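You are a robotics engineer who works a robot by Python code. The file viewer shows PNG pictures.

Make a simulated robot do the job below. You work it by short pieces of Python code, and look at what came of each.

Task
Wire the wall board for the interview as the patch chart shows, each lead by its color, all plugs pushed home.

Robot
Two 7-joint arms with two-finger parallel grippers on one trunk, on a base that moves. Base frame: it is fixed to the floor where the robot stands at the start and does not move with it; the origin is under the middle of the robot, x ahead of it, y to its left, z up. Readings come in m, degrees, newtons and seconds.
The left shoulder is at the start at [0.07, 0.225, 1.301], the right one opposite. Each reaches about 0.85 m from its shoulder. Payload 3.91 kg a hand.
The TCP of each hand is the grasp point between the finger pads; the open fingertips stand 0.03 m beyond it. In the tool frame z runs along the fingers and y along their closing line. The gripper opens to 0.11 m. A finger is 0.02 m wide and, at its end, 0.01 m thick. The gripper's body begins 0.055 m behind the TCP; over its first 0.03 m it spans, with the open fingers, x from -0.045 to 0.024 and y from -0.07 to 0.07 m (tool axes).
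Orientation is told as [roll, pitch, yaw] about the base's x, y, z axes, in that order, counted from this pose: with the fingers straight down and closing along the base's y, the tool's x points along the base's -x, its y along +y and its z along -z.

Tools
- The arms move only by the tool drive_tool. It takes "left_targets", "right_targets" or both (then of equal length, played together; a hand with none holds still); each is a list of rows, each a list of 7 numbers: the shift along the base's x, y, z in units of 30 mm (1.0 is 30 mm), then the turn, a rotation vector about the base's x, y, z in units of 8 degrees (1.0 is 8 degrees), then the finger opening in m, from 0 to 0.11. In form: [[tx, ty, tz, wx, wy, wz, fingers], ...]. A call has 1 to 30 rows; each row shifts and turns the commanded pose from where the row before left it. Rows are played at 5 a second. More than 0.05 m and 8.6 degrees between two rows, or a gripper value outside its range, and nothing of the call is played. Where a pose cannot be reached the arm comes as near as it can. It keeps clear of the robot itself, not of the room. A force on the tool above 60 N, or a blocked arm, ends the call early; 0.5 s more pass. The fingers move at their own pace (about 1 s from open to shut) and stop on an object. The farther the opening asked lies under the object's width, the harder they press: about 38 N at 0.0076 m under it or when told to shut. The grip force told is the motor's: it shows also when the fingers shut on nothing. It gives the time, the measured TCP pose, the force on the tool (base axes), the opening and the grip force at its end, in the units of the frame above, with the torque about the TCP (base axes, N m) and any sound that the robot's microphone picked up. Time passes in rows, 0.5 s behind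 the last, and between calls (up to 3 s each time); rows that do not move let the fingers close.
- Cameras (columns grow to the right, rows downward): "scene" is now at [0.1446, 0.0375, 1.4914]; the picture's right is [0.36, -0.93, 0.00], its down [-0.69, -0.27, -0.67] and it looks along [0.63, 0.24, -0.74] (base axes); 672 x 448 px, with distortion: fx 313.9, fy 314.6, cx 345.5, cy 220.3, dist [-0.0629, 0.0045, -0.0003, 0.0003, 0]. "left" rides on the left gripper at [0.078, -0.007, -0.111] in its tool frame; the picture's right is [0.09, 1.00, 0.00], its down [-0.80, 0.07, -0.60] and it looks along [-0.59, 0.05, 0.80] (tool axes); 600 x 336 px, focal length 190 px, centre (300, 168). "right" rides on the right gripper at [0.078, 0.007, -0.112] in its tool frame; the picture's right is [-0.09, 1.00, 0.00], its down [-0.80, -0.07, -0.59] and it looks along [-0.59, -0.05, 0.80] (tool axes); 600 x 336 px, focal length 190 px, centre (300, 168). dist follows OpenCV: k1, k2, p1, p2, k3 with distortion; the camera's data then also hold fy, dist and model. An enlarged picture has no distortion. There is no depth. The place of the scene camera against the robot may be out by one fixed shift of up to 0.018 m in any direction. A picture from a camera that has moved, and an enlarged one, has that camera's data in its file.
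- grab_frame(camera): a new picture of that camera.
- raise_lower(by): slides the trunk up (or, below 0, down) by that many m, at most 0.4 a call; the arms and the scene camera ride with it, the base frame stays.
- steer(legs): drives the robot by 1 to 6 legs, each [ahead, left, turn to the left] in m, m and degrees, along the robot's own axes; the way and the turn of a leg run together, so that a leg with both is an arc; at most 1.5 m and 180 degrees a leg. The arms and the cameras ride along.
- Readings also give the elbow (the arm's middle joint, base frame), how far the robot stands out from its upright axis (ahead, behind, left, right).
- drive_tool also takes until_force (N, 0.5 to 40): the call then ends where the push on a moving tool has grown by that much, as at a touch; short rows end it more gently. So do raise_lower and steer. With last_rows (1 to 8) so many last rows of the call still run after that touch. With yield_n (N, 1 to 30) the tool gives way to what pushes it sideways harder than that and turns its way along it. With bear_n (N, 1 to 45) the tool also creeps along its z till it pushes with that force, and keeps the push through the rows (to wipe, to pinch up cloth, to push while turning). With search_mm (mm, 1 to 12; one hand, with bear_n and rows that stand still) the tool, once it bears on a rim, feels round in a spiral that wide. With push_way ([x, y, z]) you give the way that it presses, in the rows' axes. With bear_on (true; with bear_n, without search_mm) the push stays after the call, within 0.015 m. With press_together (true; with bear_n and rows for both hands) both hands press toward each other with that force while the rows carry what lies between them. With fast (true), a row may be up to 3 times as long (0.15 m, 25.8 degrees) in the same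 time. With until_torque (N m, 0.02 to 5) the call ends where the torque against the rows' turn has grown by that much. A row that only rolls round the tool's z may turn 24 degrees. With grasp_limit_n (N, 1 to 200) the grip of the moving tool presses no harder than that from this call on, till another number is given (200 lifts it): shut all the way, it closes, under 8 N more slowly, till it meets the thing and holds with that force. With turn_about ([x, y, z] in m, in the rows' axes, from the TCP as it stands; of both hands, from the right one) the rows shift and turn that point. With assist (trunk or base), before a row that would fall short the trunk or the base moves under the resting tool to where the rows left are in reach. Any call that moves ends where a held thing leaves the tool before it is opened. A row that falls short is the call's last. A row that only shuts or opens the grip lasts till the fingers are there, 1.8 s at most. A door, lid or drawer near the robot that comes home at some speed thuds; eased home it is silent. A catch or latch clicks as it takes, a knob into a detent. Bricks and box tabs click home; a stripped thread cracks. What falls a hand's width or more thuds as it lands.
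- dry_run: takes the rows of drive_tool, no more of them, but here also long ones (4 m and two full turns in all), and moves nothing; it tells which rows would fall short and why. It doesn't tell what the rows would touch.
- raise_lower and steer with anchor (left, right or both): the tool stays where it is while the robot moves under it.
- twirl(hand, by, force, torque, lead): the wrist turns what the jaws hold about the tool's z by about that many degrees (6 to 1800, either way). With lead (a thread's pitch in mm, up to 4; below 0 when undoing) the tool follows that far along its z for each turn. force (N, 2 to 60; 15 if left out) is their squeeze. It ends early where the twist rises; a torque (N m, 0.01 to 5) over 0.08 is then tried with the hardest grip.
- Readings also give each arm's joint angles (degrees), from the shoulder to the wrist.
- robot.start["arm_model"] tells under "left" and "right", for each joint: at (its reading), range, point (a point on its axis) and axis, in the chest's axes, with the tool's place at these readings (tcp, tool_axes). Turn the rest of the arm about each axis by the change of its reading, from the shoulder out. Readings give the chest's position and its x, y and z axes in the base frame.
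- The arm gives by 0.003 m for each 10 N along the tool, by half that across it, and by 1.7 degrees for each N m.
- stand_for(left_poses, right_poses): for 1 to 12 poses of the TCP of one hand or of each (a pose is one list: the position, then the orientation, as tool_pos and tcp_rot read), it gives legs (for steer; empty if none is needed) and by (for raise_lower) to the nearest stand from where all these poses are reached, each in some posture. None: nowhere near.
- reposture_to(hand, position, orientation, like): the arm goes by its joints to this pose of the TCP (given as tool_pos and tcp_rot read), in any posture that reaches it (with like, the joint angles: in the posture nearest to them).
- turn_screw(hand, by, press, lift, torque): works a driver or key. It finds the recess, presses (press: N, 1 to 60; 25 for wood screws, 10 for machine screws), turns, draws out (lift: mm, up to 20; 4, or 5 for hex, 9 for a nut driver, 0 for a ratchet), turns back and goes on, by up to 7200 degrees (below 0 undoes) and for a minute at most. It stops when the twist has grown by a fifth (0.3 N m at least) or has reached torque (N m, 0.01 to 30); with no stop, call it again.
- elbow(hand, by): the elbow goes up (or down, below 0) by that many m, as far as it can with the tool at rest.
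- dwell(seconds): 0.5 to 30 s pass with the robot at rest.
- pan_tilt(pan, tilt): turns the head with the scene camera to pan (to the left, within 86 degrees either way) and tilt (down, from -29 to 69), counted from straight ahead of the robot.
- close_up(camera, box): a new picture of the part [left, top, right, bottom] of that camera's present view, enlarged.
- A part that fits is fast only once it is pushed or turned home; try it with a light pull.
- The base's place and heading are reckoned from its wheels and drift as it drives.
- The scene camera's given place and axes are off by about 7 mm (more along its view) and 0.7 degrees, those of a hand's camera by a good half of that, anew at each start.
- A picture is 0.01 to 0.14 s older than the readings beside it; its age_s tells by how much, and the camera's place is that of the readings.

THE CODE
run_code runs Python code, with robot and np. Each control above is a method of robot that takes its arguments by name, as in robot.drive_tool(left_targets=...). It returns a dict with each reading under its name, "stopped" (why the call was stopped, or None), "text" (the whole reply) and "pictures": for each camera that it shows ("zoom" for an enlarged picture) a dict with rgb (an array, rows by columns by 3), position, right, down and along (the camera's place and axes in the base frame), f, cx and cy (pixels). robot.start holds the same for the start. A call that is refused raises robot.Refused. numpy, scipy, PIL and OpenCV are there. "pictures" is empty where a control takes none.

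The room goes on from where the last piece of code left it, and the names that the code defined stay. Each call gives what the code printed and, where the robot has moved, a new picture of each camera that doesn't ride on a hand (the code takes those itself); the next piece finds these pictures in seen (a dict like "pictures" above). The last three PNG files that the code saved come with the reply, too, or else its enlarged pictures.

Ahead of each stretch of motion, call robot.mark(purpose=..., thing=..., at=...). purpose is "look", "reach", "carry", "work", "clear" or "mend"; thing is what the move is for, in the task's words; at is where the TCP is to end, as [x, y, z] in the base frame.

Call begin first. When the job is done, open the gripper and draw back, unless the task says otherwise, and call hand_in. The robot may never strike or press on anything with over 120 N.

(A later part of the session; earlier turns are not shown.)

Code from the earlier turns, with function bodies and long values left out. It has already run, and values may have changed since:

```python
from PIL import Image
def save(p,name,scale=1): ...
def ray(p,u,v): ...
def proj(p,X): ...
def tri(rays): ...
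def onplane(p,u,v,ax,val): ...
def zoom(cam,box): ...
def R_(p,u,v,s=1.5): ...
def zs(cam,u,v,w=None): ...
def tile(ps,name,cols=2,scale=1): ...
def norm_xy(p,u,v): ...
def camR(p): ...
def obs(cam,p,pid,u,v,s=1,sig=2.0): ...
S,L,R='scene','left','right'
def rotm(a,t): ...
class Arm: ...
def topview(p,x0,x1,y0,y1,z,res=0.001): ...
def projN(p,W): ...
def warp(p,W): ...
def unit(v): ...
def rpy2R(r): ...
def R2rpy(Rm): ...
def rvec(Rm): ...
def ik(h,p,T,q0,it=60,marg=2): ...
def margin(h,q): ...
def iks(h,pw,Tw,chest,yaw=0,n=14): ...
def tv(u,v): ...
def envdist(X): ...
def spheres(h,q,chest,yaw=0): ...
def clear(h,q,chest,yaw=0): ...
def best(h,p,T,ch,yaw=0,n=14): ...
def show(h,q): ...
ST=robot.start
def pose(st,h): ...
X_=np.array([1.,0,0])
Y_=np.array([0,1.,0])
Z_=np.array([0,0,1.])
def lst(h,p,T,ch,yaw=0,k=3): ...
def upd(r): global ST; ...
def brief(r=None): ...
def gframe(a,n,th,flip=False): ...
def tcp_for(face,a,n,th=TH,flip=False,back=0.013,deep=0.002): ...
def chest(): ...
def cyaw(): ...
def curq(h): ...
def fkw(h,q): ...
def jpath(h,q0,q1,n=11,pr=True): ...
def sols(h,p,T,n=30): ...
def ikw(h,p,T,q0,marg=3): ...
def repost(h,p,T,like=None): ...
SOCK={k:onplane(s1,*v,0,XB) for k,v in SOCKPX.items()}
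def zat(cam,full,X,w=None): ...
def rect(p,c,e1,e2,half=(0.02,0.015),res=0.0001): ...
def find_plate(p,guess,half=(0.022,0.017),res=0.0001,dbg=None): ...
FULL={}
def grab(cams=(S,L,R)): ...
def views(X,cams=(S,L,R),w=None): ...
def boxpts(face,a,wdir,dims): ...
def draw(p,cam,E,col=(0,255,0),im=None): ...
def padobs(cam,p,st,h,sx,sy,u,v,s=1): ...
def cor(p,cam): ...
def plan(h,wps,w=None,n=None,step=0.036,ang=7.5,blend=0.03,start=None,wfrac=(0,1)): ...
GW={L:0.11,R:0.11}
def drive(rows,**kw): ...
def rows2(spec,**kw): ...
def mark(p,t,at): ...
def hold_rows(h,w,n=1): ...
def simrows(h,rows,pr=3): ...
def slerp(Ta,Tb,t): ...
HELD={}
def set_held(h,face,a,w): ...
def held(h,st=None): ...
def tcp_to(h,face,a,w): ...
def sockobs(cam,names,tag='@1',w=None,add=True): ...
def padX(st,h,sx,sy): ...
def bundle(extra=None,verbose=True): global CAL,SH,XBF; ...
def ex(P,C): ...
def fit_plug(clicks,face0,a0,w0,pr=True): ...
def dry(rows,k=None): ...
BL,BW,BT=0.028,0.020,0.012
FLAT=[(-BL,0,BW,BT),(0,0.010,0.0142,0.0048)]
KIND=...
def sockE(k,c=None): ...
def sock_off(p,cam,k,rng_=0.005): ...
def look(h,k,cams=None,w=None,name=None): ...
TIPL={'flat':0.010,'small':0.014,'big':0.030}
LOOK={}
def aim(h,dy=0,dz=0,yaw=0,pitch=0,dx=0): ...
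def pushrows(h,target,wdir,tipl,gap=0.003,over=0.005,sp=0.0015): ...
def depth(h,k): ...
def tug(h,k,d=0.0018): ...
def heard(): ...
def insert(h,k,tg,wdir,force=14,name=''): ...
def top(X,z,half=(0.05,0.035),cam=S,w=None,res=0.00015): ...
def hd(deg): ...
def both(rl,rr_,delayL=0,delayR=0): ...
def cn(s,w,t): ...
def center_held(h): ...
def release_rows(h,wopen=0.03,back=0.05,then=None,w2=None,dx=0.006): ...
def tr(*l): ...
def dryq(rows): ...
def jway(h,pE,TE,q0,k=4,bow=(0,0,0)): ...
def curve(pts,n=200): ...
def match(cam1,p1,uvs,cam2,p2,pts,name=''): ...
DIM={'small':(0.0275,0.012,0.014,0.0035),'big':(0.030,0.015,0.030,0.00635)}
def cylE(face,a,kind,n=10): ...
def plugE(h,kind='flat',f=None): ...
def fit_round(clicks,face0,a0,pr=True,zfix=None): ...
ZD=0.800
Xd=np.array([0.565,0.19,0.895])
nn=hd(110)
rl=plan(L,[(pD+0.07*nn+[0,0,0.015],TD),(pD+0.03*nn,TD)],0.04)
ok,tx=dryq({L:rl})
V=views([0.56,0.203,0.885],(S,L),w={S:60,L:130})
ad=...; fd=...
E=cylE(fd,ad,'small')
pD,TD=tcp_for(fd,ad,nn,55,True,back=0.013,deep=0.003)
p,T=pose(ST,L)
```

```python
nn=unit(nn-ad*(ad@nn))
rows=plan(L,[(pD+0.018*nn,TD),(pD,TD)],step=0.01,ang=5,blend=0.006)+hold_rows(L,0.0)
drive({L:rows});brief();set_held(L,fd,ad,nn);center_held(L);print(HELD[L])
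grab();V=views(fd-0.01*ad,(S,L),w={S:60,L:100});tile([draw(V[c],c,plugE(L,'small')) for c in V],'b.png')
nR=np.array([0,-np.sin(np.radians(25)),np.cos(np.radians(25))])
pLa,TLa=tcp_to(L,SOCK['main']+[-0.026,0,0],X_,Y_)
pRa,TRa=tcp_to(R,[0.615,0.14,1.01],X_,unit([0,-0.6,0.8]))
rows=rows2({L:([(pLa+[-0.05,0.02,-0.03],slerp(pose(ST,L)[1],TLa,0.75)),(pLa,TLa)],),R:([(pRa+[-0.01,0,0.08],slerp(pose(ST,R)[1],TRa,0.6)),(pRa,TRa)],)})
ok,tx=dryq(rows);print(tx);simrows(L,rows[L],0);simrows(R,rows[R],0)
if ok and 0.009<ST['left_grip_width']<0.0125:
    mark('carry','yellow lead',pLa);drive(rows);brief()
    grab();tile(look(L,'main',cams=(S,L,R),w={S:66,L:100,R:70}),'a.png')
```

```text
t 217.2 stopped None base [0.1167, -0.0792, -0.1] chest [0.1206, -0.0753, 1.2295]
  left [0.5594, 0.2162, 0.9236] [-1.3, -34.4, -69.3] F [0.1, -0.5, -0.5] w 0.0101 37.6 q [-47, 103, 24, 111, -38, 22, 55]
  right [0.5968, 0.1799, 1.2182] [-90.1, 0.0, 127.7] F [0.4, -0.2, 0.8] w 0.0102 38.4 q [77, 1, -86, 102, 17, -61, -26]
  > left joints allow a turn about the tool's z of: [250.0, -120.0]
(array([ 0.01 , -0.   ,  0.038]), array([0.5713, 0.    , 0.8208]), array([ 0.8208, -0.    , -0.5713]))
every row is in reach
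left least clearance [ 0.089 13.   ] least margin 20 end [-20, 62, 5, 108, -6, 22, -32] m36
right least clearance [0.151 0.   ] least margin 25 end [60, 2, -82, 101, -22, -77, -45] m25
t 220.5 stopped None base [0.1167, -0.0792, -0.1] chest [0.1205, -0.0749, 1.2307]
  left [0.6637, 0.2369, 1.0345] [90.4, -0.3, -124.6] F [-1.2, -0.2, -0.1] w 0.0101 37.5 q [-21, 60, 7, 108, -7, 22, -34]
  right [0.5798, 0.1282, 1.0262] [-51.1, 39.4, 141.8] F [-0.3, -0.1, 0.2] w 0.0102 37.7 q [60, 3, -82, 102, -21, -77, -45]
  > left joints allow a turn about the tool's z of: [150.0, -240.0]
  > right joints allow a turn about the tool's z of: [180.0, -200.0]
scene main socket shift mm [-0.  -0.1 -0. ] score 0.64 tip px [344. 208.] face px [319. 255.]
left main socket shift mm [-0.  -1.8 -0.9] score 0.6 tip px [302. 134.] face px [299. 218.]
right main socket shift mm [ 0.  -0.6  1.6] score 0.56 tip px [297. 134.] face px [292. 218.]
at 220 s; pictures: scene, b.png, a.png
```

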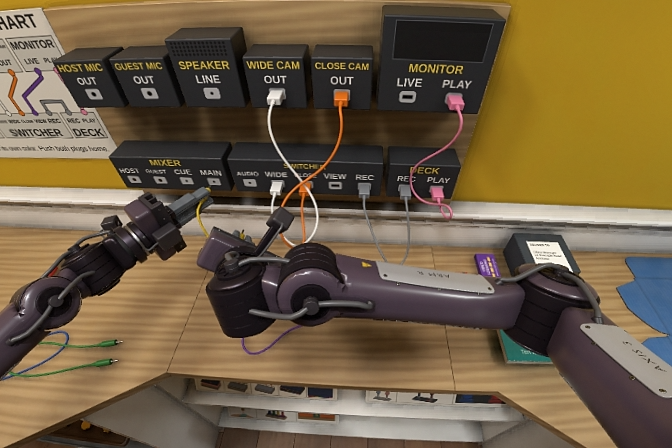

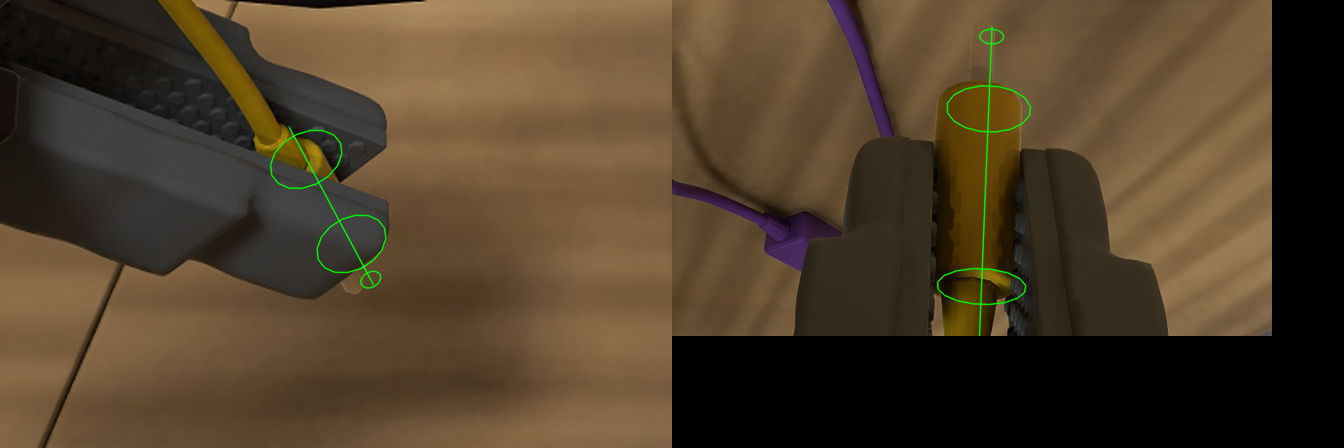

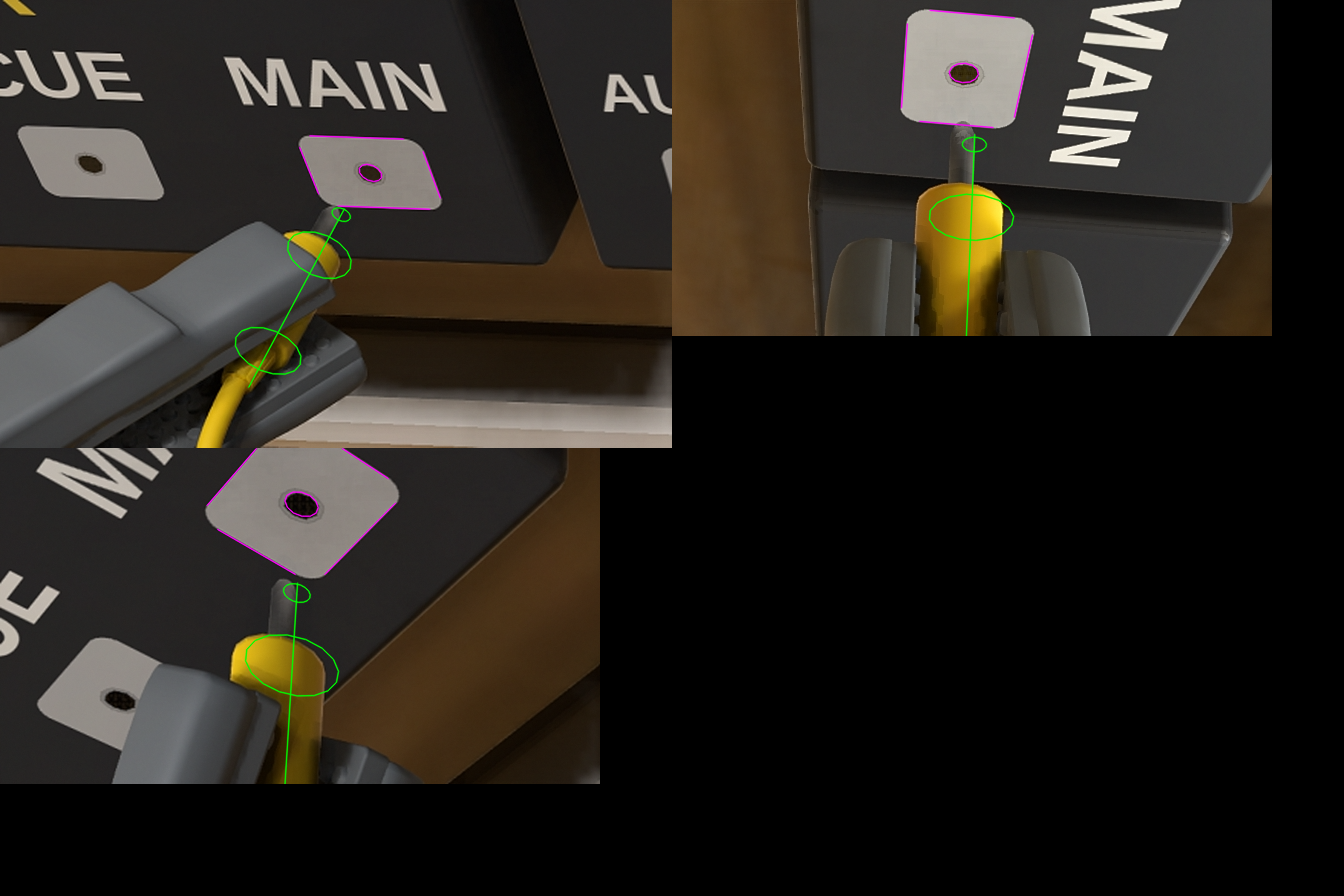

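```python
def aim3(h,px,yaw=0,pitch=0):
    V,offs,k,(f,a_,w_)=LOOK[h];J=[];r=[];tip=f+0.5*TIPL[KIND[k]]*a_
    for cam,d in px.items():
        q=cor(V[cam],cam);so=proj(q,SOCK[k]+offs[cam])-proj(q,SOCK[k])
        Jc=np.array([(proj(q,tip+e*1e-3)-proj(q,tip)) for e in np.eye(3)]).T;J.append(Jc);r.append(np.array(d)-so)
    J=np.vstack(J);r=np.concatenate(r);d=np.linalg.solve(J.T@J+0.2*np.eye(3),J.T@r);print('plug offset mm',d.round(1),'res px',(J@d-r).round(1))
    Rm=rotm(Z_,np.radians(yaw))@rotm(-Y_,np.radians(pitch));set_held(h,f+d*1e-3,Rm@a_,Rm@w_);return SOCK[k]
tg=aim3(L,{S:(-10,-1),L:(-11.5,-11),R:(-14,-2)})
ok=insert(L,'main',tg,Y_,name='yellow');print(ok)
grab();look(L,'main',cams=(S,L,R),w={S:66,L:100,R:70});tile([LOOK[L][0][c] for c in(S,L,R)],'a.png')
```

```text
plug offset mm [ 1.1  2.8 -0.8] res px [-0.2  0.1  0.9 -0.1  0.8  0.1]
stopped in row 18 (left hand): the force on the tool changed by as much as was asked; the commanded pose now lies on the row's line, as far along as the tool got ['heard: snap']
face-socket mm [-0.8 -0.3  0.9] F [-6.5, 1.0, 0.4] M [-0.01, -0.08, 0.06]
face-socket mm [-0.8 -0.4  0.8] F [8.5, 0.3, -0.1] M [-0.03, -0.02, 0.15]
['left_mean force: [7.12, 1.18, 0.39]', 'right_mean force: [-0.07, 0.01, -0.02]']
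True
scene main socket shift mm [-0.  -0.3 -0. ] score 0.37 tip px [367. 169.] face px [343. 213.]
left main socket shift mm [-0.  -2.4 -0.3] score 0.36 tip px [307.  59.] face px [303. 143.]
right main socket shift mm [ 0.  -0.9  2.8] score 0.34 tip px [308.  59.] face px [302. 137.]
at 226 s; pictures: scene, a.png
```

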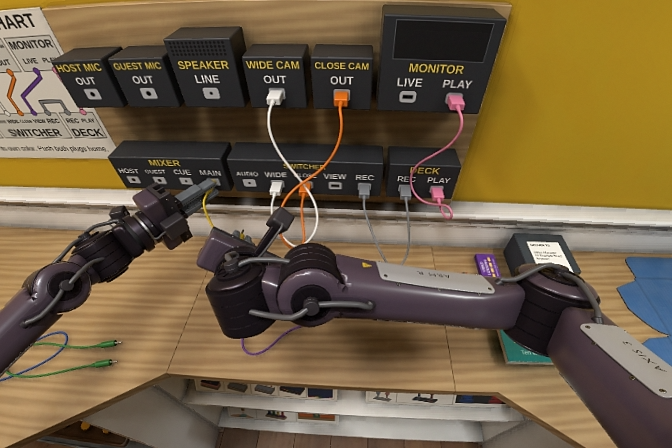

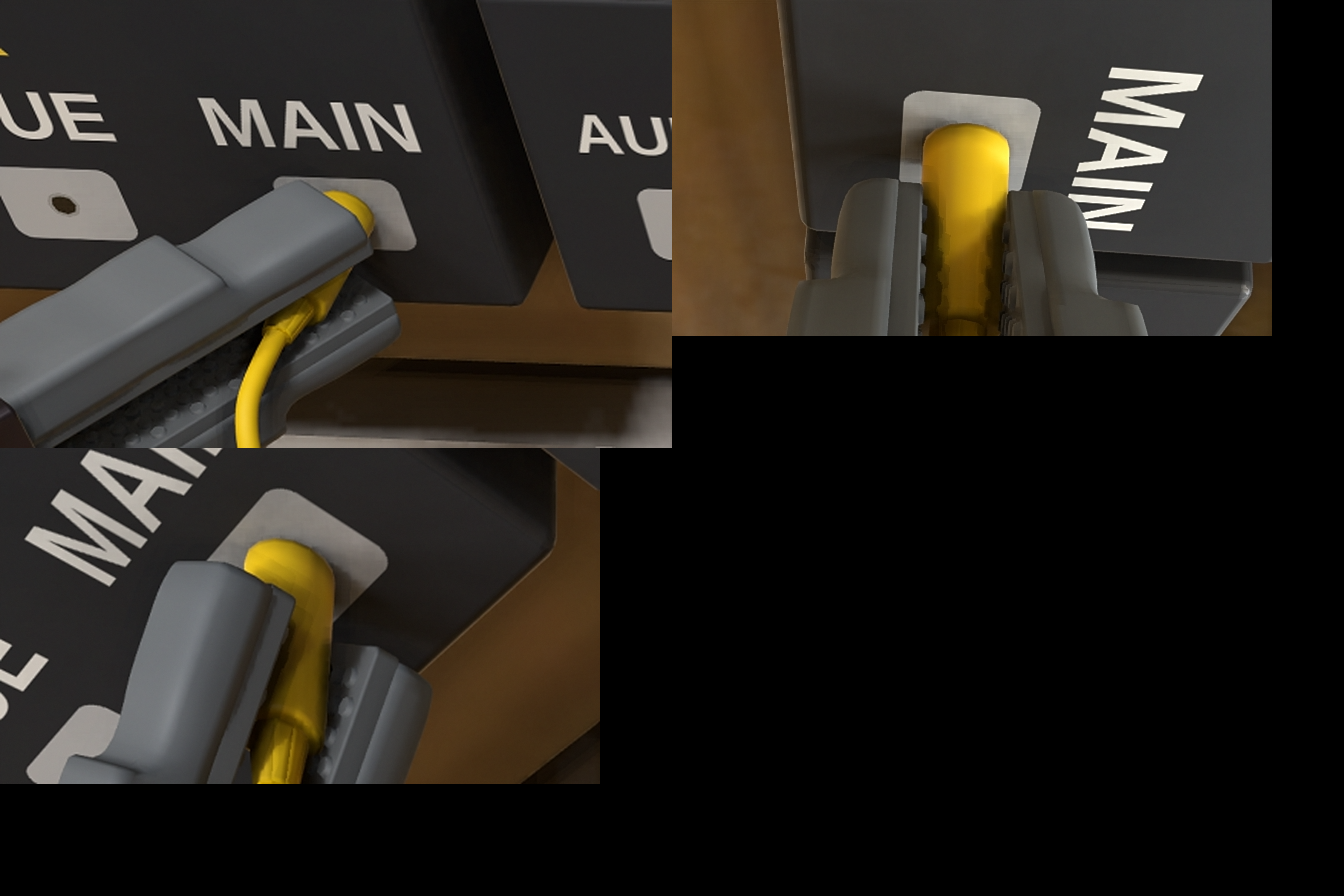

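```python
def insert(h,k,tg,wdir,force=14,name=''):
    tl=TIPL[KIND[k]];rows,pe=pushrows(h,tg,wdir,tl,over=0.012,sp=0.0018 if tl<0.02 else 0.0022)
    mark('work',name+' plug into '+k,pe)
    drive({h:rows},until_force=force);print(ST['stopped'],heard());depth(h,k)
    ok=bool(heard()) and (held(h)[0]-SOCK[k])[0]>-0.003
    if ok: tug(h,k,float(np.clip((3.2-ST[h+'_contact_force'][0])/2300,0.002,0.0045)))
    return ok
p,T=pose(ST,L)
rl=release_rows(L,back=0.06,then=[(np.array([0.57,0.285,1.055]),T)])
pRa,TRa=tcp_to(R,SOCK['audio']+[-0.026,0,0],X_,nR)
rr_=plan(R,[(pRa+[-0.04,0.008,0],TRa),(pRa,TRa)],step=0.02)
rows=both(rl,rr_,delayR=4);ok,tx=dryq(rows);print(tx);simrows(R,rr_,0)
if ok:
    mark('carry','yellow lead',pRa);drive(rows);brief()
    grab();tile(look(R,'audio',cams=(S,L,R),w={S:66,L:64,R:100})+[LOOK[R][0][L]],'a.png')
```

```text
every row is in reach
right least clearance [0.08 6.  ] least margin 16 end [61, -7, -69, 82, -32, -74, -58] m16
t 228.3 stopped None base [0.1167, -0.0792, -0.1] chest [0.1185, -0.0752, 1.2328]
  left [0.5688, 0.2838, 1.0546] [89.7, 0.4, -125.3] F [0.4, -0.3, 0.5] w 0.0299 0.1 q [-52, 51, 40, 118, -15, 32, -35]
  right [0.6659, 0.1409, 1.0529] [-37.6, 46.2, 151.1] F [0.7, 0.2, 0.3] w 0.0102 37.8 q [61, -6, -69, 83, -32, -74, -58]
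  > left joints allow a turn about the tool's z of: [140.0, -230.0]
  > right joints allow a turn about the tool's z of: [140.0, -190.0]
scene audio socket shift mm [-0.  -0.4 -0.2] score 0.19 tip px [342. 208.] face px [323. 256.]
left audio socket shift mm [-0.  -1.8 -1. ] score 0.53 tip px [305. 140.] face px [300. 209.]
right audio socket shift mm [0.  0.  1.8] score 0.63 tip px [301. 136.] face px [306. 221.]
at 228 s; pictures: scene, a.png
```

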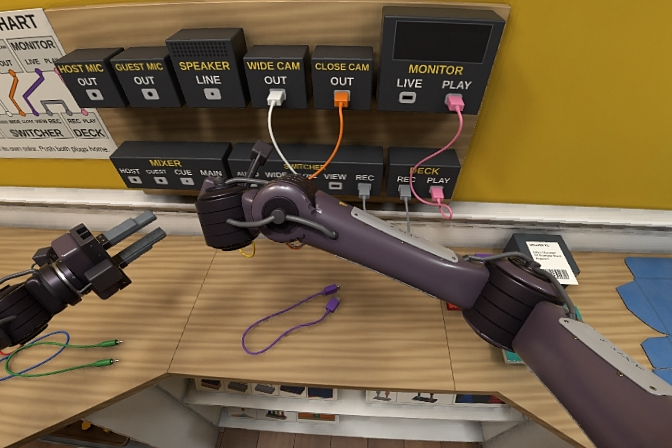

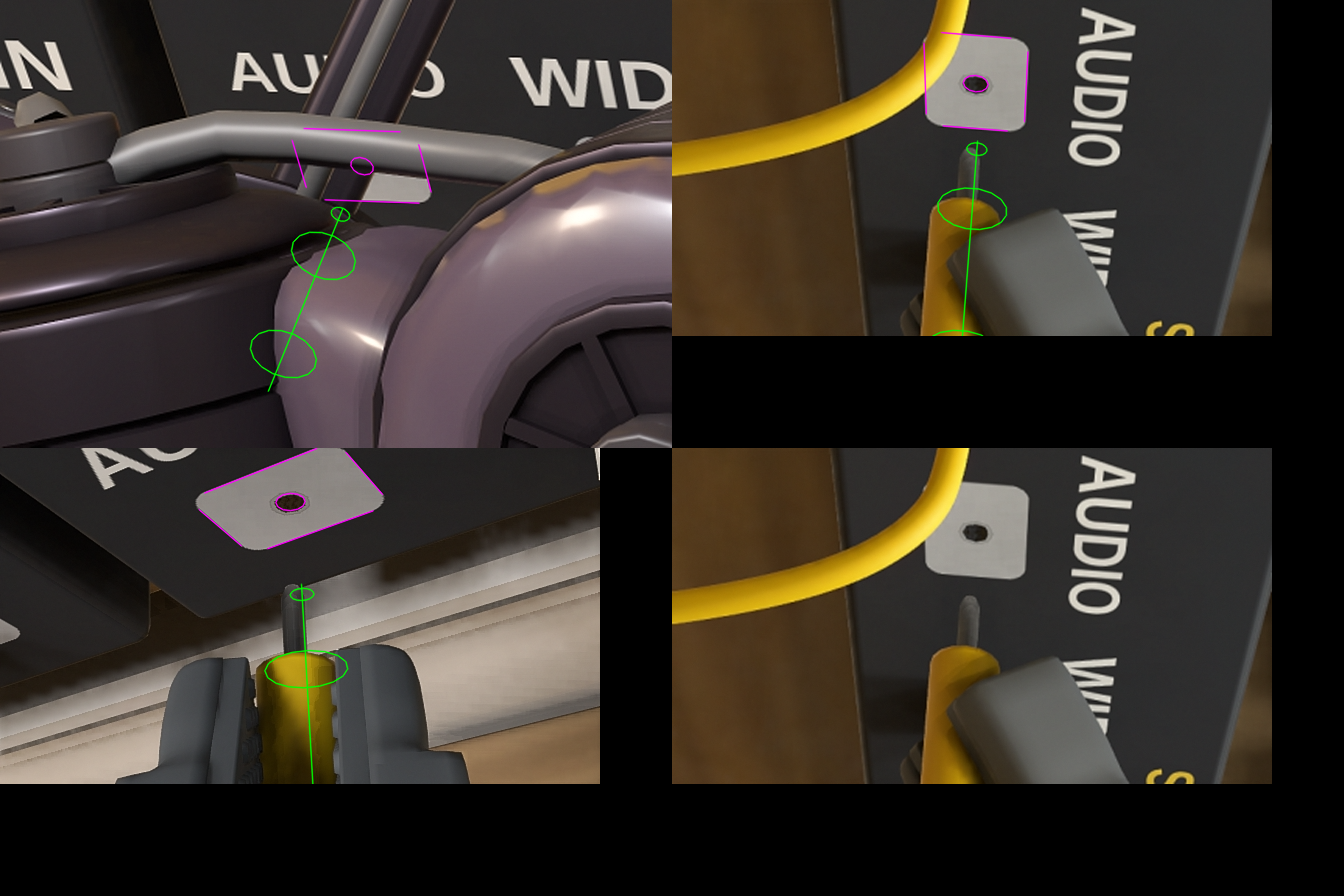

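```python
tg=aim3(R,{L:(-7,9),R:(-10.5,2)})
ok=insert(R,'audio',tg,nR,name='yellow');print(ok)
grab();look(R,'audio',cams=(L,R),w={L:64,R:100});tile([LOOK[R][0][c] for c in(L,R)]+[FULL[L],FULL[R]],'a.png')
im,fpx=top(np.array([0.61,-0.02,0.81]),ZD+BW,half=(0.045,0.04));Image.fromarray(im).save('b.png')
```

```text
plug offset mm [-1.1  0.8 -0. ] res px [ 0.4 -0.4  0.4  0.3]
stopped in row 19 (right hand): the force on the tool changed by as much as was asked; the commanded pose now lies on the row's line, as far along as the tool got ['heard: snap']
face-socket mm [0.4 0.5 1.4] F [-3.8, -1.4, -0.8] M [-0.05, 0.03, -0.02]
face-socket mm [0.4 0.4 1.3] F [3.0, 1.0, 0.3] M [0.04, -0.12, 0.01]
['left_mean force: [0.01, -0.13, -0.13]', 'right_mean force: [3.45, 1.12, 0.6]']
True
left audio socket shift mm [-0.  -0.7 -0.6] score 0.22 tip px [311.  82.] face px [306. 146.]
right audio socket shift mm [0.  1.2 0.3] score 0.16 tip px [293.  46.] face px [298. 132.]
at 234 s; pictures: scene, a.png, b.png
```

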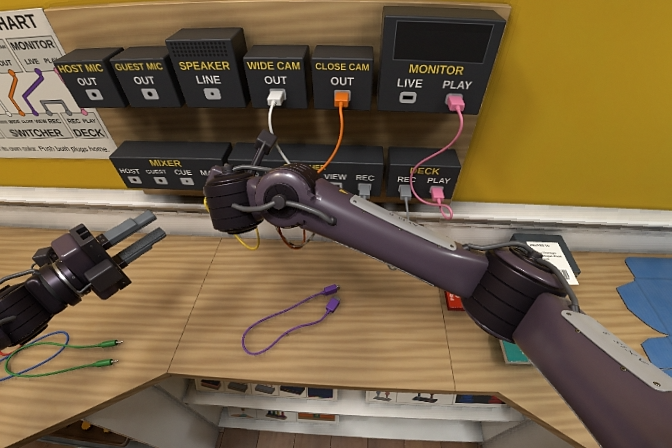

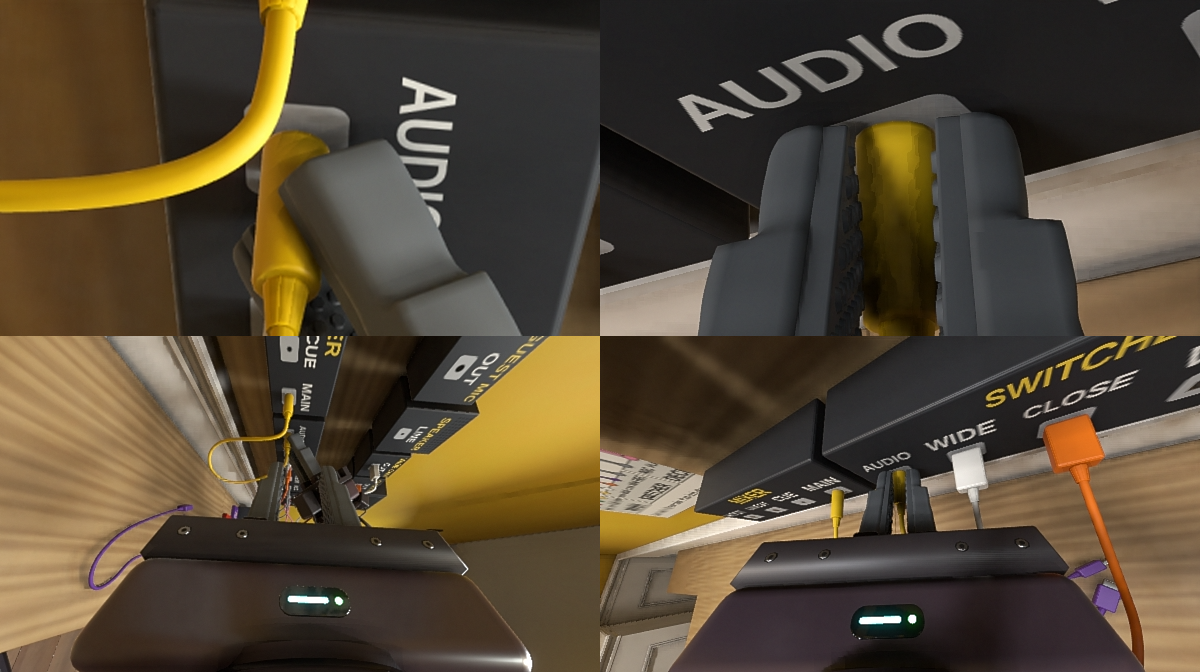

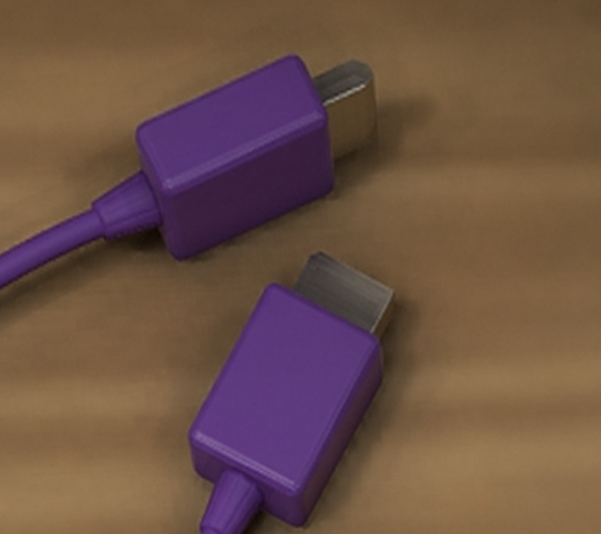

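```python
brief()
print(GW, DIM, TIPL, KIND)
grab()
print(FULL.keys())
save(FULL['scene']['rgb'],'a.png') if False else None
from PIL import Image
Image.fromarray(FULL['scene']['rgb']).resize((1344,896),Image.LANCZOS).save('a.png')
Image.fromarray(np.vstack([FULL['left']['rgb'],FULL['right']['rgb']])).resize((1200,1344),Image.LANCZOS).save('b.png')
```

```text
t 233.7 stopped None base [0.1168, -0.0792, -0.1] chest [0.1202, -0.0737, 1.2313]
  left [0.5703, 0.2842, 1.0536] [89.6, 0.4, -125.3] F [-0.2, 0.0, 0.0] w 0.0299 0.1 q [-52, 51, 40, 118, -15, 32, -35]
  right [0.6944, 0.1409, 1.054] [-37.6, 46.5, 151.0] F [3.0, 1.0, 0.3] w 0.0102 37.8 q [64, -7, -69, 78, -31, -70, -59]
  > right joints allow a turn about the tool's z of: [120.0, -180.0]
{'left': 0.03, 'right': 0.0} {'small': (0.0275, 0.012, 0.014, 0.0035), 'big': (0.03, 0.015, 0.03, 0.00635)} {'flat': 0.01, 'small': 0.014, 'big': 0.03} {'hostmic': 'big', 'guestmic': 'big', 'spk': 'small', 'wcam': 'flat', 'ccam': 'flat', 'live': 'flat', 'mplay': 'flat', 'host': 'big', 'guest': 'big', 'cue': 'small', 'main': 'small', 'audio': 'small', 'wide': 'flat', 'close': 'flat', 'view': 'flat', 'rec': 'flat', 'drec': 'flat', 'dplay': 'flat'}
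dict_keys(['scene', 'left', 'right'])
at 234 s; pictures: a.png, b.png
```

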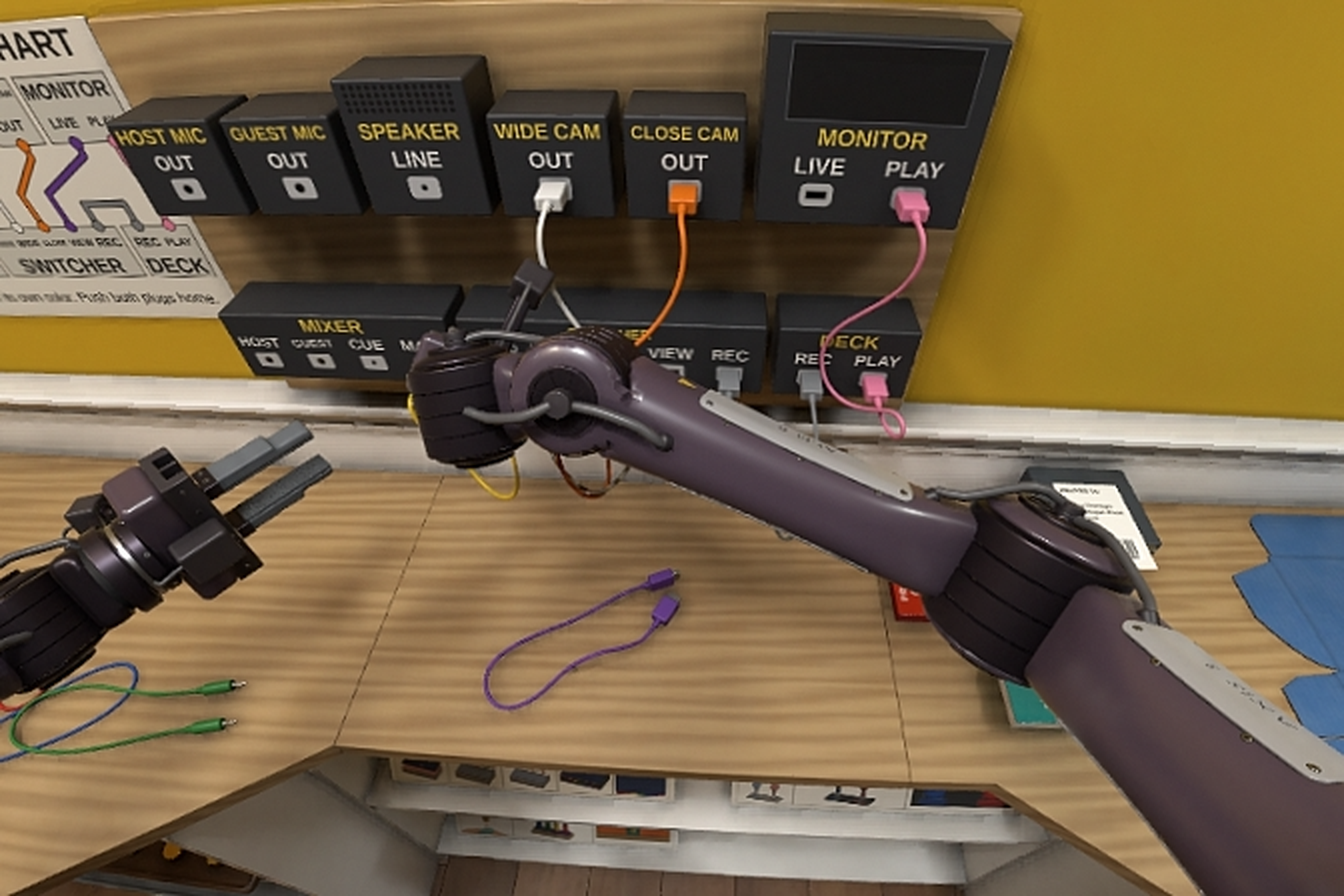

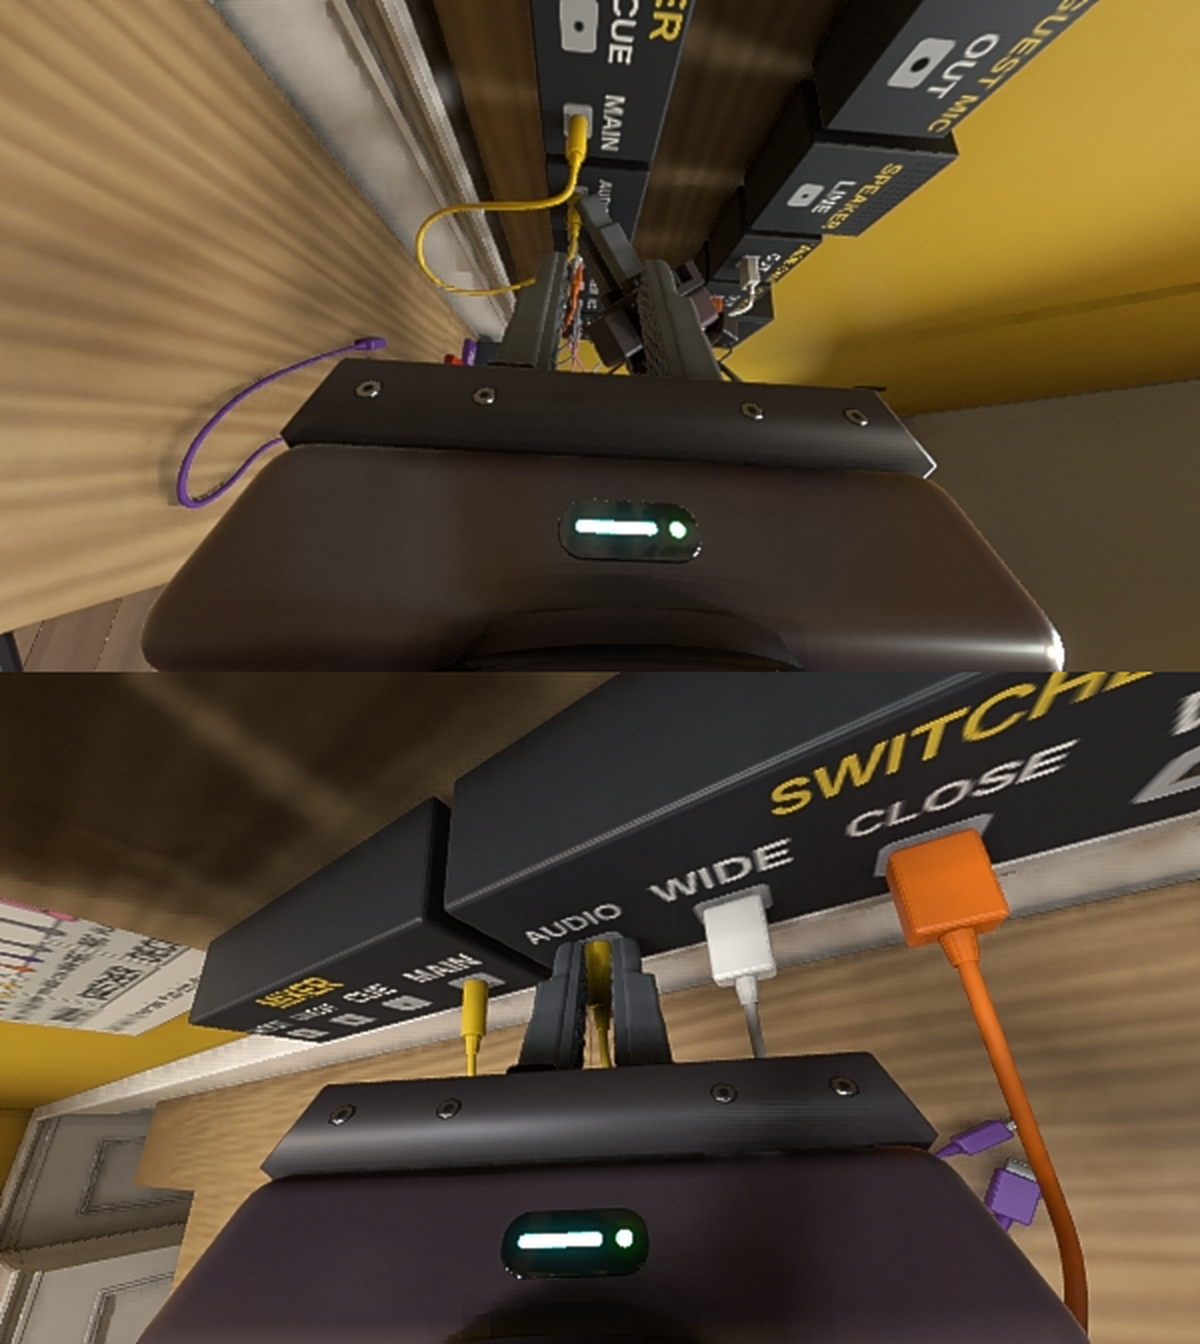

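```python
Xp=np.array([0.62,-0.012,0.81])
PV=views(Xp,(S,R,L),w={S:66,R:100,L:100})
tile([PV[c] for c in PV],'a.png')
for c in PV: print(c,PV[c]['rgb'].shape)
```

```text
scene (448, 672, 3)
right (336, 600, 3)
left (336, 600, 3)
at 234 s; pictures: a.png
```

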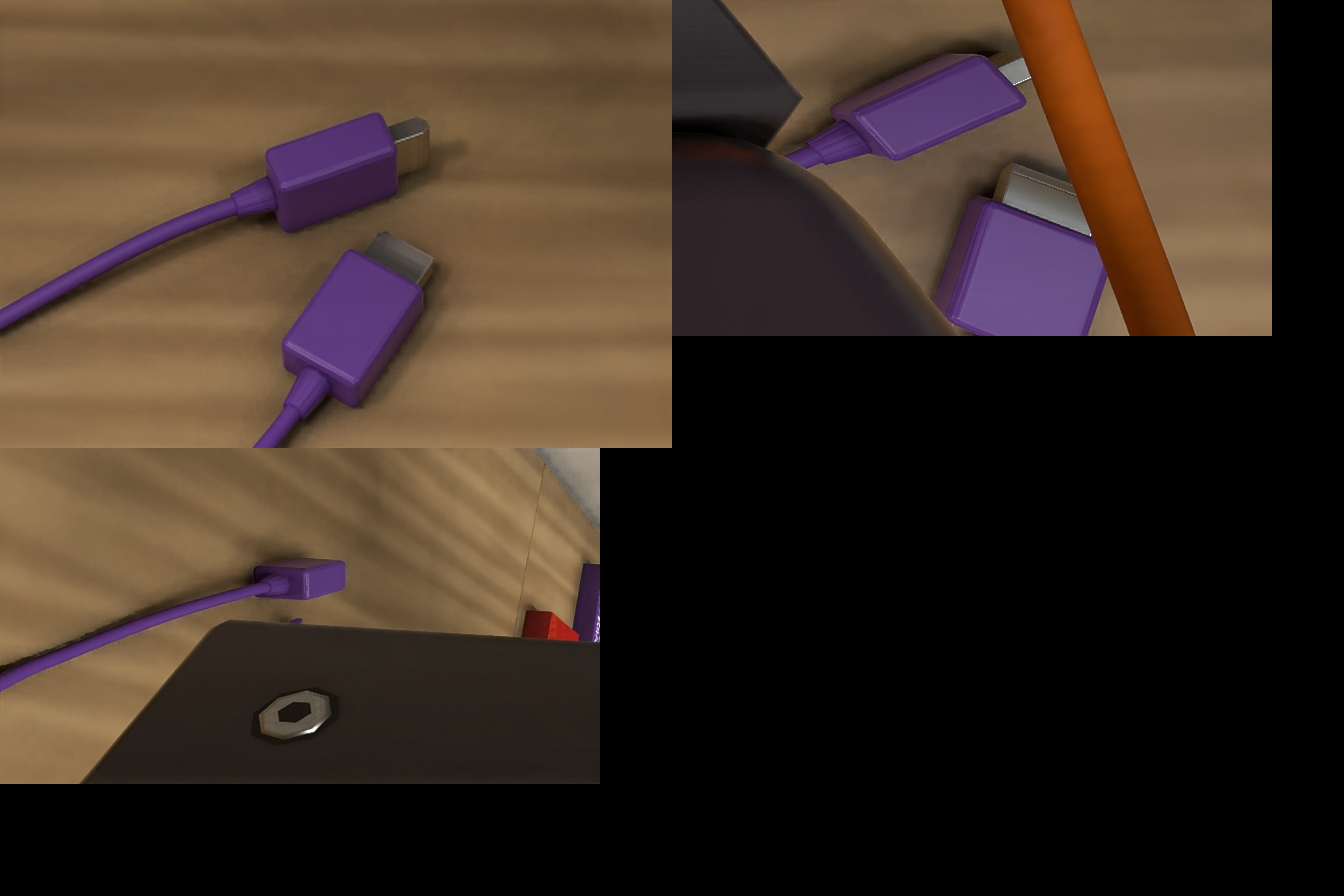

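```python
s_=PV[S];r_=PV[R]
f1,a1,w1=fit_plug([(S,s_,cn('r',1,-1),266,150),(S,s_,cn('r',1,1),280,188),(S,s_,cn('f',1,-1),380,112),(S,s_,cn('f',1,1),396,149),(S,s_,cn('r',-1,1),286,232),(S,s_,cn('f',-1,1),398,194),
 (R,r_,cn('r',1,-1),180,112),(R,r_,cn('r',1,1),225,160),(R,r_,cn('f',1,-1),312,56),(R,r_,cn('f',1,1),354,104)],[0.637,-0.022,0.81],hd(-65),Z_)
f2,a2,w2=fit_plug([(S,s_,cn('f',1,1),351,249),(S,s_,cn('f',-1,1),423,288),(S,s_,cn('r',1,1),283,345),(S,s_,cn('r',-1,1),355,387),(S,s_,cn('r',-1,-1),358,408),
 (R,r_,cn('f',1,1),994-672,203),(R,r_,cn('r',1,1),950-672,318)],[0.60,-0.02,0.806],hd(-30),hd(60))
t1=np.cross(a1,w1)
for s,w in((0.01,0.007),(0.01,-0.007),(0,0.01),(0,-0.01),(-0.028,0.01)):
    X=f2+s*a2+w*w2-f1;print(s,w,'along',round(X@a1*1e3,1),'side',round(X@t1*1e3,1))
tile([draw(PV[c],c,boxpts(f1,a1,w1,FLAT)+boxpts(f2,a2,w2,FLAT)) for c in PV],'a.png')
```

```text
face [ 0.6396 -0.0215  0.8073] a [ 0.4174 -0.9086  0.016 ] w [-0.0444 -0.0028  0.999 ] rms px 3.2
face [ 0.6095 -0.0237  0.804 ] a [ 0.876  -0.4822  0.0122] w [ 0.4818  0.8734 -0.0703] rms px 2.7
0.01 0.007 along -6.7 side 16.9
0.01 -0.007 along 1.6 side 28.1
0 0.01 along -16.5 side 20.5
0 -0.01 along -4.7 side 36.4
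-0.028 0.01 along -39.0 side 37.1
at 234 s; pictures: a.png
```

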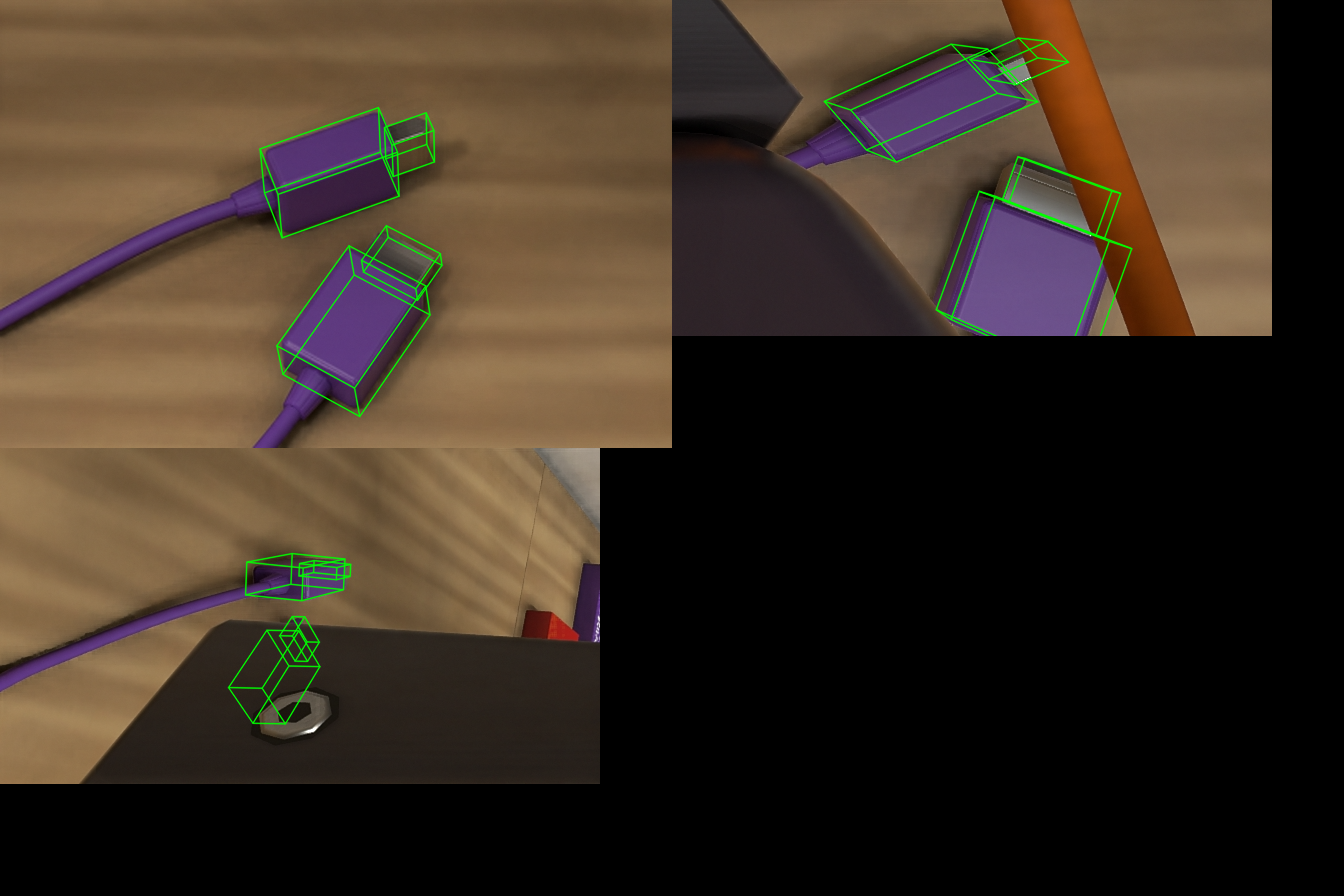

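```python
fP=f1.copy()
# put the plug on the desk along the scene ray
o=cor(PV[S],S)['position'];fP=o+(f1-o)*(0.8095-o[2])/(f1[2]-o[2]);aP=unit(a1*[1,1,0]);print(fP,aP)
pG,TG=tcp_for(fP,aP,Z_,55,True,back=0.013,deep=0.0)
print(pG,[show(L,q) for q in sols(L,pG,TG)[:4]])
# later poses
for nm,face,a in(('hold',[0.61,-0.10,1.33],hd(-20)),('hold',[0.61,-0.10,1.33],hd(0)),('live',SOCK['live']-0.024*X_,X_),('live in',SOCK['live'],X_)):
    for n in (Y_,):
        p,T=tcp_for(np.array(face),a,n,55,True,0.013,0.0);print(nm,p.round(3),[show(L,q) for q in sols(L,p,T)[:3]])
pR,TR=tcp_for(np.array([0.53,-0.09,0.90]),-Z_,-Y_,55,True,0.0135,0.003);print('dangle',pR,[show(R,q) for q in sols(R,pR,TR)[:4]])
p,T=tcp_for(SOCK['view'],X_,-Y_,55,True,0.0135,0.003);print('view',p,[show(R,q) for q in sols(R,p,T)[:4]])
p0,T0=pose(ST,R)
pRd=pR+np.array([-0.03,-0.12,0.08])
rr=release_rows(R,0.03,back=0.04,then=[(np.array([0.525,0.155,1.12]),T0),(np.array([0.46,0.02,1.12]),slerp(T0,TR,0.35)),(pRd,TR)])
print(len(rr));simrows(R,rr,3)
pl0,Tl0=pose(ST,L)
pPre=pG-0.035*TG[:,2]+np.array([0,0,-0.004])
rl=plan(L,[(np.array([0.53,0.17,0.90]),slerp(Tl0,TG,0.7)),(pPre,TG)],0.022)
print(len(rl));simrows(L,rl,3)
```

```text
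[ 0.6383 -0.0216  0.8095] [ 0.4174 -0.9087  0.    ]
[0.6226 0.0125 0.8267] ['[61, 53, -101, 96, -9, 9, -122] m46', '[53, 53, -89, 95, -15, 8, -126] m45', '[46, 53, -80, 95, -20, 7, -130] m42', '[45, 53, -78, 95, -21, 7, -131] m41']
hold [ 0.581 -0.071  1.33 ] ['[50, 24, -11, 129, -66, -24, -1] m14', '[52, 32, -16, 130, -58, -21, 2] m14', '[53, 34, -18, 130, -56, -20, 3] m13']
hold [ 0.572 -0.083  1.33 ] ['[60, 21, -24, 135, -73, -55, 18] m8', '[64, 27, -29, 135, -68, -52, 22] m8', '[67, 30, -32, 136, -66, -51, 23] m8']
live [ 0.665 -0.115  1.214] ['[20, 0, -23, 122, -19, -47, -68] m22', '[27, 12, -30, 122, -15, -46, -56] m22', '[33, 20, -36, 122, -12, -45, -48] m22']
live in [ 0.689 -0.115  1.214] ['[37, 22, -38, 117, -13, -42, -44] m26', '[113, 37, -119, 117, 12, -41, 13] m26', '[39, 24, -40, 117, -12, -41, -41] m26']
dangle [ 0.53   -0.1042  0.9381] ['[81, 47, -95, 115, -50, 5, 65] m29', '[69, 47, -79, 114, -60, 1, 61] m24', '[105, 41, -124, 116, -30, 11, 75] m22', '[59, 45, -68, 113, -67, -3, 59] m17']
view [ 0.6889 -0.0324  1.0338] ['[63, 36, -100, 105, 36, -27, -31] m39', '[44, 35, -77, 105, 26, -22, -43] m38', '[30, 30, -61, 106, 17, -20, -53] m38', '[30, 30, -60, 106, 17, -20, -53] m38']
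24
   0 True [0.696 0.141 1.054] [64, -7, -69, 76, -31, -69, -59] m15 clear 0.052
   3 True [0.684 0.138 1.061] [63, -7, -68, 79, -33, -72, -59] m16 clear 0.064
   6 True [0.594 0.143 1.097] [54, -11, -62, 94, -40, -90, -58] m11 clear 0.154
   9 True [0.511 0.122 1.12 ] [39, -18, -58, 107, -39, -108, -61] m5 clear 0.174
   11 False [0.486 0.069 1.12 ] [42, -6, -67, 120, 8, -112, -84] m3 clear 0.166
   12 False [0.473 0.042 1.12 ] [35, -1, -63, 126, 8, -112, -82] m3 clear 0.147
   13 False [0.464 0.016 1.117] [28, 2, -58, 132, 8, -112, -81] m3 clear 0.14
   14 False [ 0.467 -0.011  1.107] [20, 3, -52, 135, 8, -112, -81] m3 clear 0.145
   15 False [ 0.471 -0.037  1.096] [12, 2, -46, 138, 8, -112, -83] m3 clear 0.162
   16 False [ 0.476 -0.063  1.086] [5, 0, -39, 140, 8, -112, -86] m3 clear 0.187
   17 False [ 0.48  -0.089  1.075] [-2, -4, -33, 141, 8, -112, -89] m3 clear 0.213
   18 False [ 0.484 -0.115  1.064] [-11, -20, -22, 141, -9, -112, -89] m3 clear 0.204
   19 False [ 0.488 -0.141  1.053] [-12, -20, -19, 141, 0, -112, -94] m3 clear 0.196
   20 False [ 0.493 -0.167  1.042] [-13, -20, -15, 141, 8, -112, -99] m3 clear 0.191
   21 False [ 0.497 -0.193  1.031] [-13, -20, -12, 140, 16, -112, -103] m3 clear 0.185
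   22 False [ 0.5   -0.214  1.022] [-13, -20, -9, 138, 21, -112, -105] m3 clear 0.181
   23 False [ 0.502 -0.224  1.018] [-13, -20, -8, 138, 23, -112, -106] m3 clear 0.178
right least clearance [0.052 0.   ] least margin 3 end [-13, -20, -8, 138, 23, -112, -106] m3
16
   0 True [0.569 0.28  1.047] [-51, 53, 38, 117, -14, 33, -38] m14 clear 0.169
   3 True [0.557 0.247 1.004] [-53, 61, 30, 113, -10, 39, -59] m12 clear 0.129
   6 True [0.545 0.213 0.957] [-53, 72, 20, 111, -6, 41, -80] m13 clear 0.097
   9 True [0.533 0.178 0.911] [-35, 83, -7, 110, -2, 36, -99] m31 clear 0.073
   12 True [0.572 0.102 0.87 ] [5, 64, -31, 105, -33, 17, -129] m38 clear 0.059
   15 True [0.611 0.039 0.843] [21, 50, -42, 98, -41, 3, -142] m29 clear 0.051
left least clearance [ 0.051 15.   ] least margin 13 end [21, 50, -42, 98, -41, 3, -142] m29
at 234 s; pictures: none, as the robot has not moved
```

```python
import io,contextlib
def quiet(f,*a,**k):
    with contextlib.redirect_stdout(io.StringIO()): return f(*a,**k)
def jw(h,p0,q0,pE,TE,qE,k=4,bow=(0,0,0)):
    q1,ok=ikw(h,pE,TE,np.array(qE,float));W=[]
    for t in np.arange(1,k)/k: W.append((p0+(pE-p0)*t+np.array(bow)*np.sin(np.pi*t),fkw(h,q0*(1-t)+q1*t)[1]))
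    return W+[(pE,TE)]
pm=np.array([0.545,0.15,1.11])
Tm=gframe(hd(25),unit([0,-0.55,0.83]),50,True)
qm,ok=ikw(R,pm,Tm,curq(R));print(show(R,qm),ok)
W=jw(R,pm,qm,pRd,TR,[69,47,-79,114,-60,1,61],4,bow=(-0.03,0,0.0))
rr=release_rows(R,0.03,back=0.04,then=[(np.array([0.60,0.145,1.095]),slerp(T0,Tm,0.3)),(pm,Tm)]+W)
print(len(rr));simrows(R,rr,2)
rows=both(rl,rr,delayL=len(rr)-len(rl)+2)
print(dryq(rows))
```

```text
[42, -11, -48, 104, -63, -71, -62] m12 True
26
   0 True [0.696 0.141 1.054] [64, -7, -69, 76, -31, -69, -59] m15 clear 0.052
   2 True [0.696 0.141 1.054] [64, -7, -69, 76, -31, -69, -59] m15 clear 0.052
   4 True [0.66  0.133 1.074] [60, -7, -65, 85, -36, -77, -58] m16 clear 0.087
   6 True [0.596 0.145 1.097] [52, -8, -58, 96, -45, -79, -62] m14 clear 0.138
   8 True [0.551 0.146 1.108] [40, -11, -47, 104, -58, -74, -68] m11 clear 0.158
   10 False [0.524 0.084 1.094] [18, -20, -30, 115, -81, -80, -62] m3 clear 0.167
   11 False [0.514 0.052 1.086] [9, -20, -26, 121, -81, -79, -63] m3 clear 0.176
   12 False [0.508 0.025 1.079] [3, -20, -24, 125, -81, -79, -62] m3 clear 0.184
   13 False [ 0.502 -0.002  1.073] [-3, -20, -21, 129, -81, -79, -60] m3 clear 0.193
   14 False [ 0.497 -0.028  1.066] [-8, -20, -19, 132, -81, -79, -58] m3 clear 0.205
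   15 False [ 0.494 -0.051  1.061] [-12, -20, -16, 134, -81, -79, -55] m3 clear 0.203
   16 False [ 0.494 -0.072  1.056] [-15, -20, -14, 136, -81, -79, -51] m3 clear 0.196
   17 False [ 0.493 -0.092  1.051] [-17, -20, -12, 137, -81, -79, -47] m3 clear 0.189
   18 False [ 0.493 -0.113  1.045] [-20, -20, -10, 138, -81, -79, -44] m3 clear 0.183
   19 False [ 0.493 -0.133  1.041] [-21, -20, -7, 139, -81, -78, -39] m3 clear 0.177
   20 False [ 0.494 -0.151  1.036] [-22, -20, -5, 139, -81, -78, -35] m3 clear 0.172
   21 False [ 0.496 -0.168  1.032] [-23, -20, -3, 139, -81, -77, -30] m3 clear 0.166
   22 False [ 0.498 -0.186  1.028] [-23, -20, 0, 138, -81, -76, -25] m3 clear 0.16
   23 False [ 0.5   -0.203  1.023] [-23, -20, 2, 138, -81, -75, -20] m3 clear 0.153
   24 False [ 0.501 -0.217  1.02 ] [-23, -20, 5, 137, -81, -75, -16] m3 clear 0.147
   25 False [ 0.502 -0.224  1.018] [-23, -20, 6, 137, -81, -74, -14] m3 clear 0.144
right least clearance [0.052 0.   ] least margin 3 end [-23, -20, 6, 137, -81, -74, -14] m3
(True, 'every row is in reach')
at 234 s; pictures: scene
```

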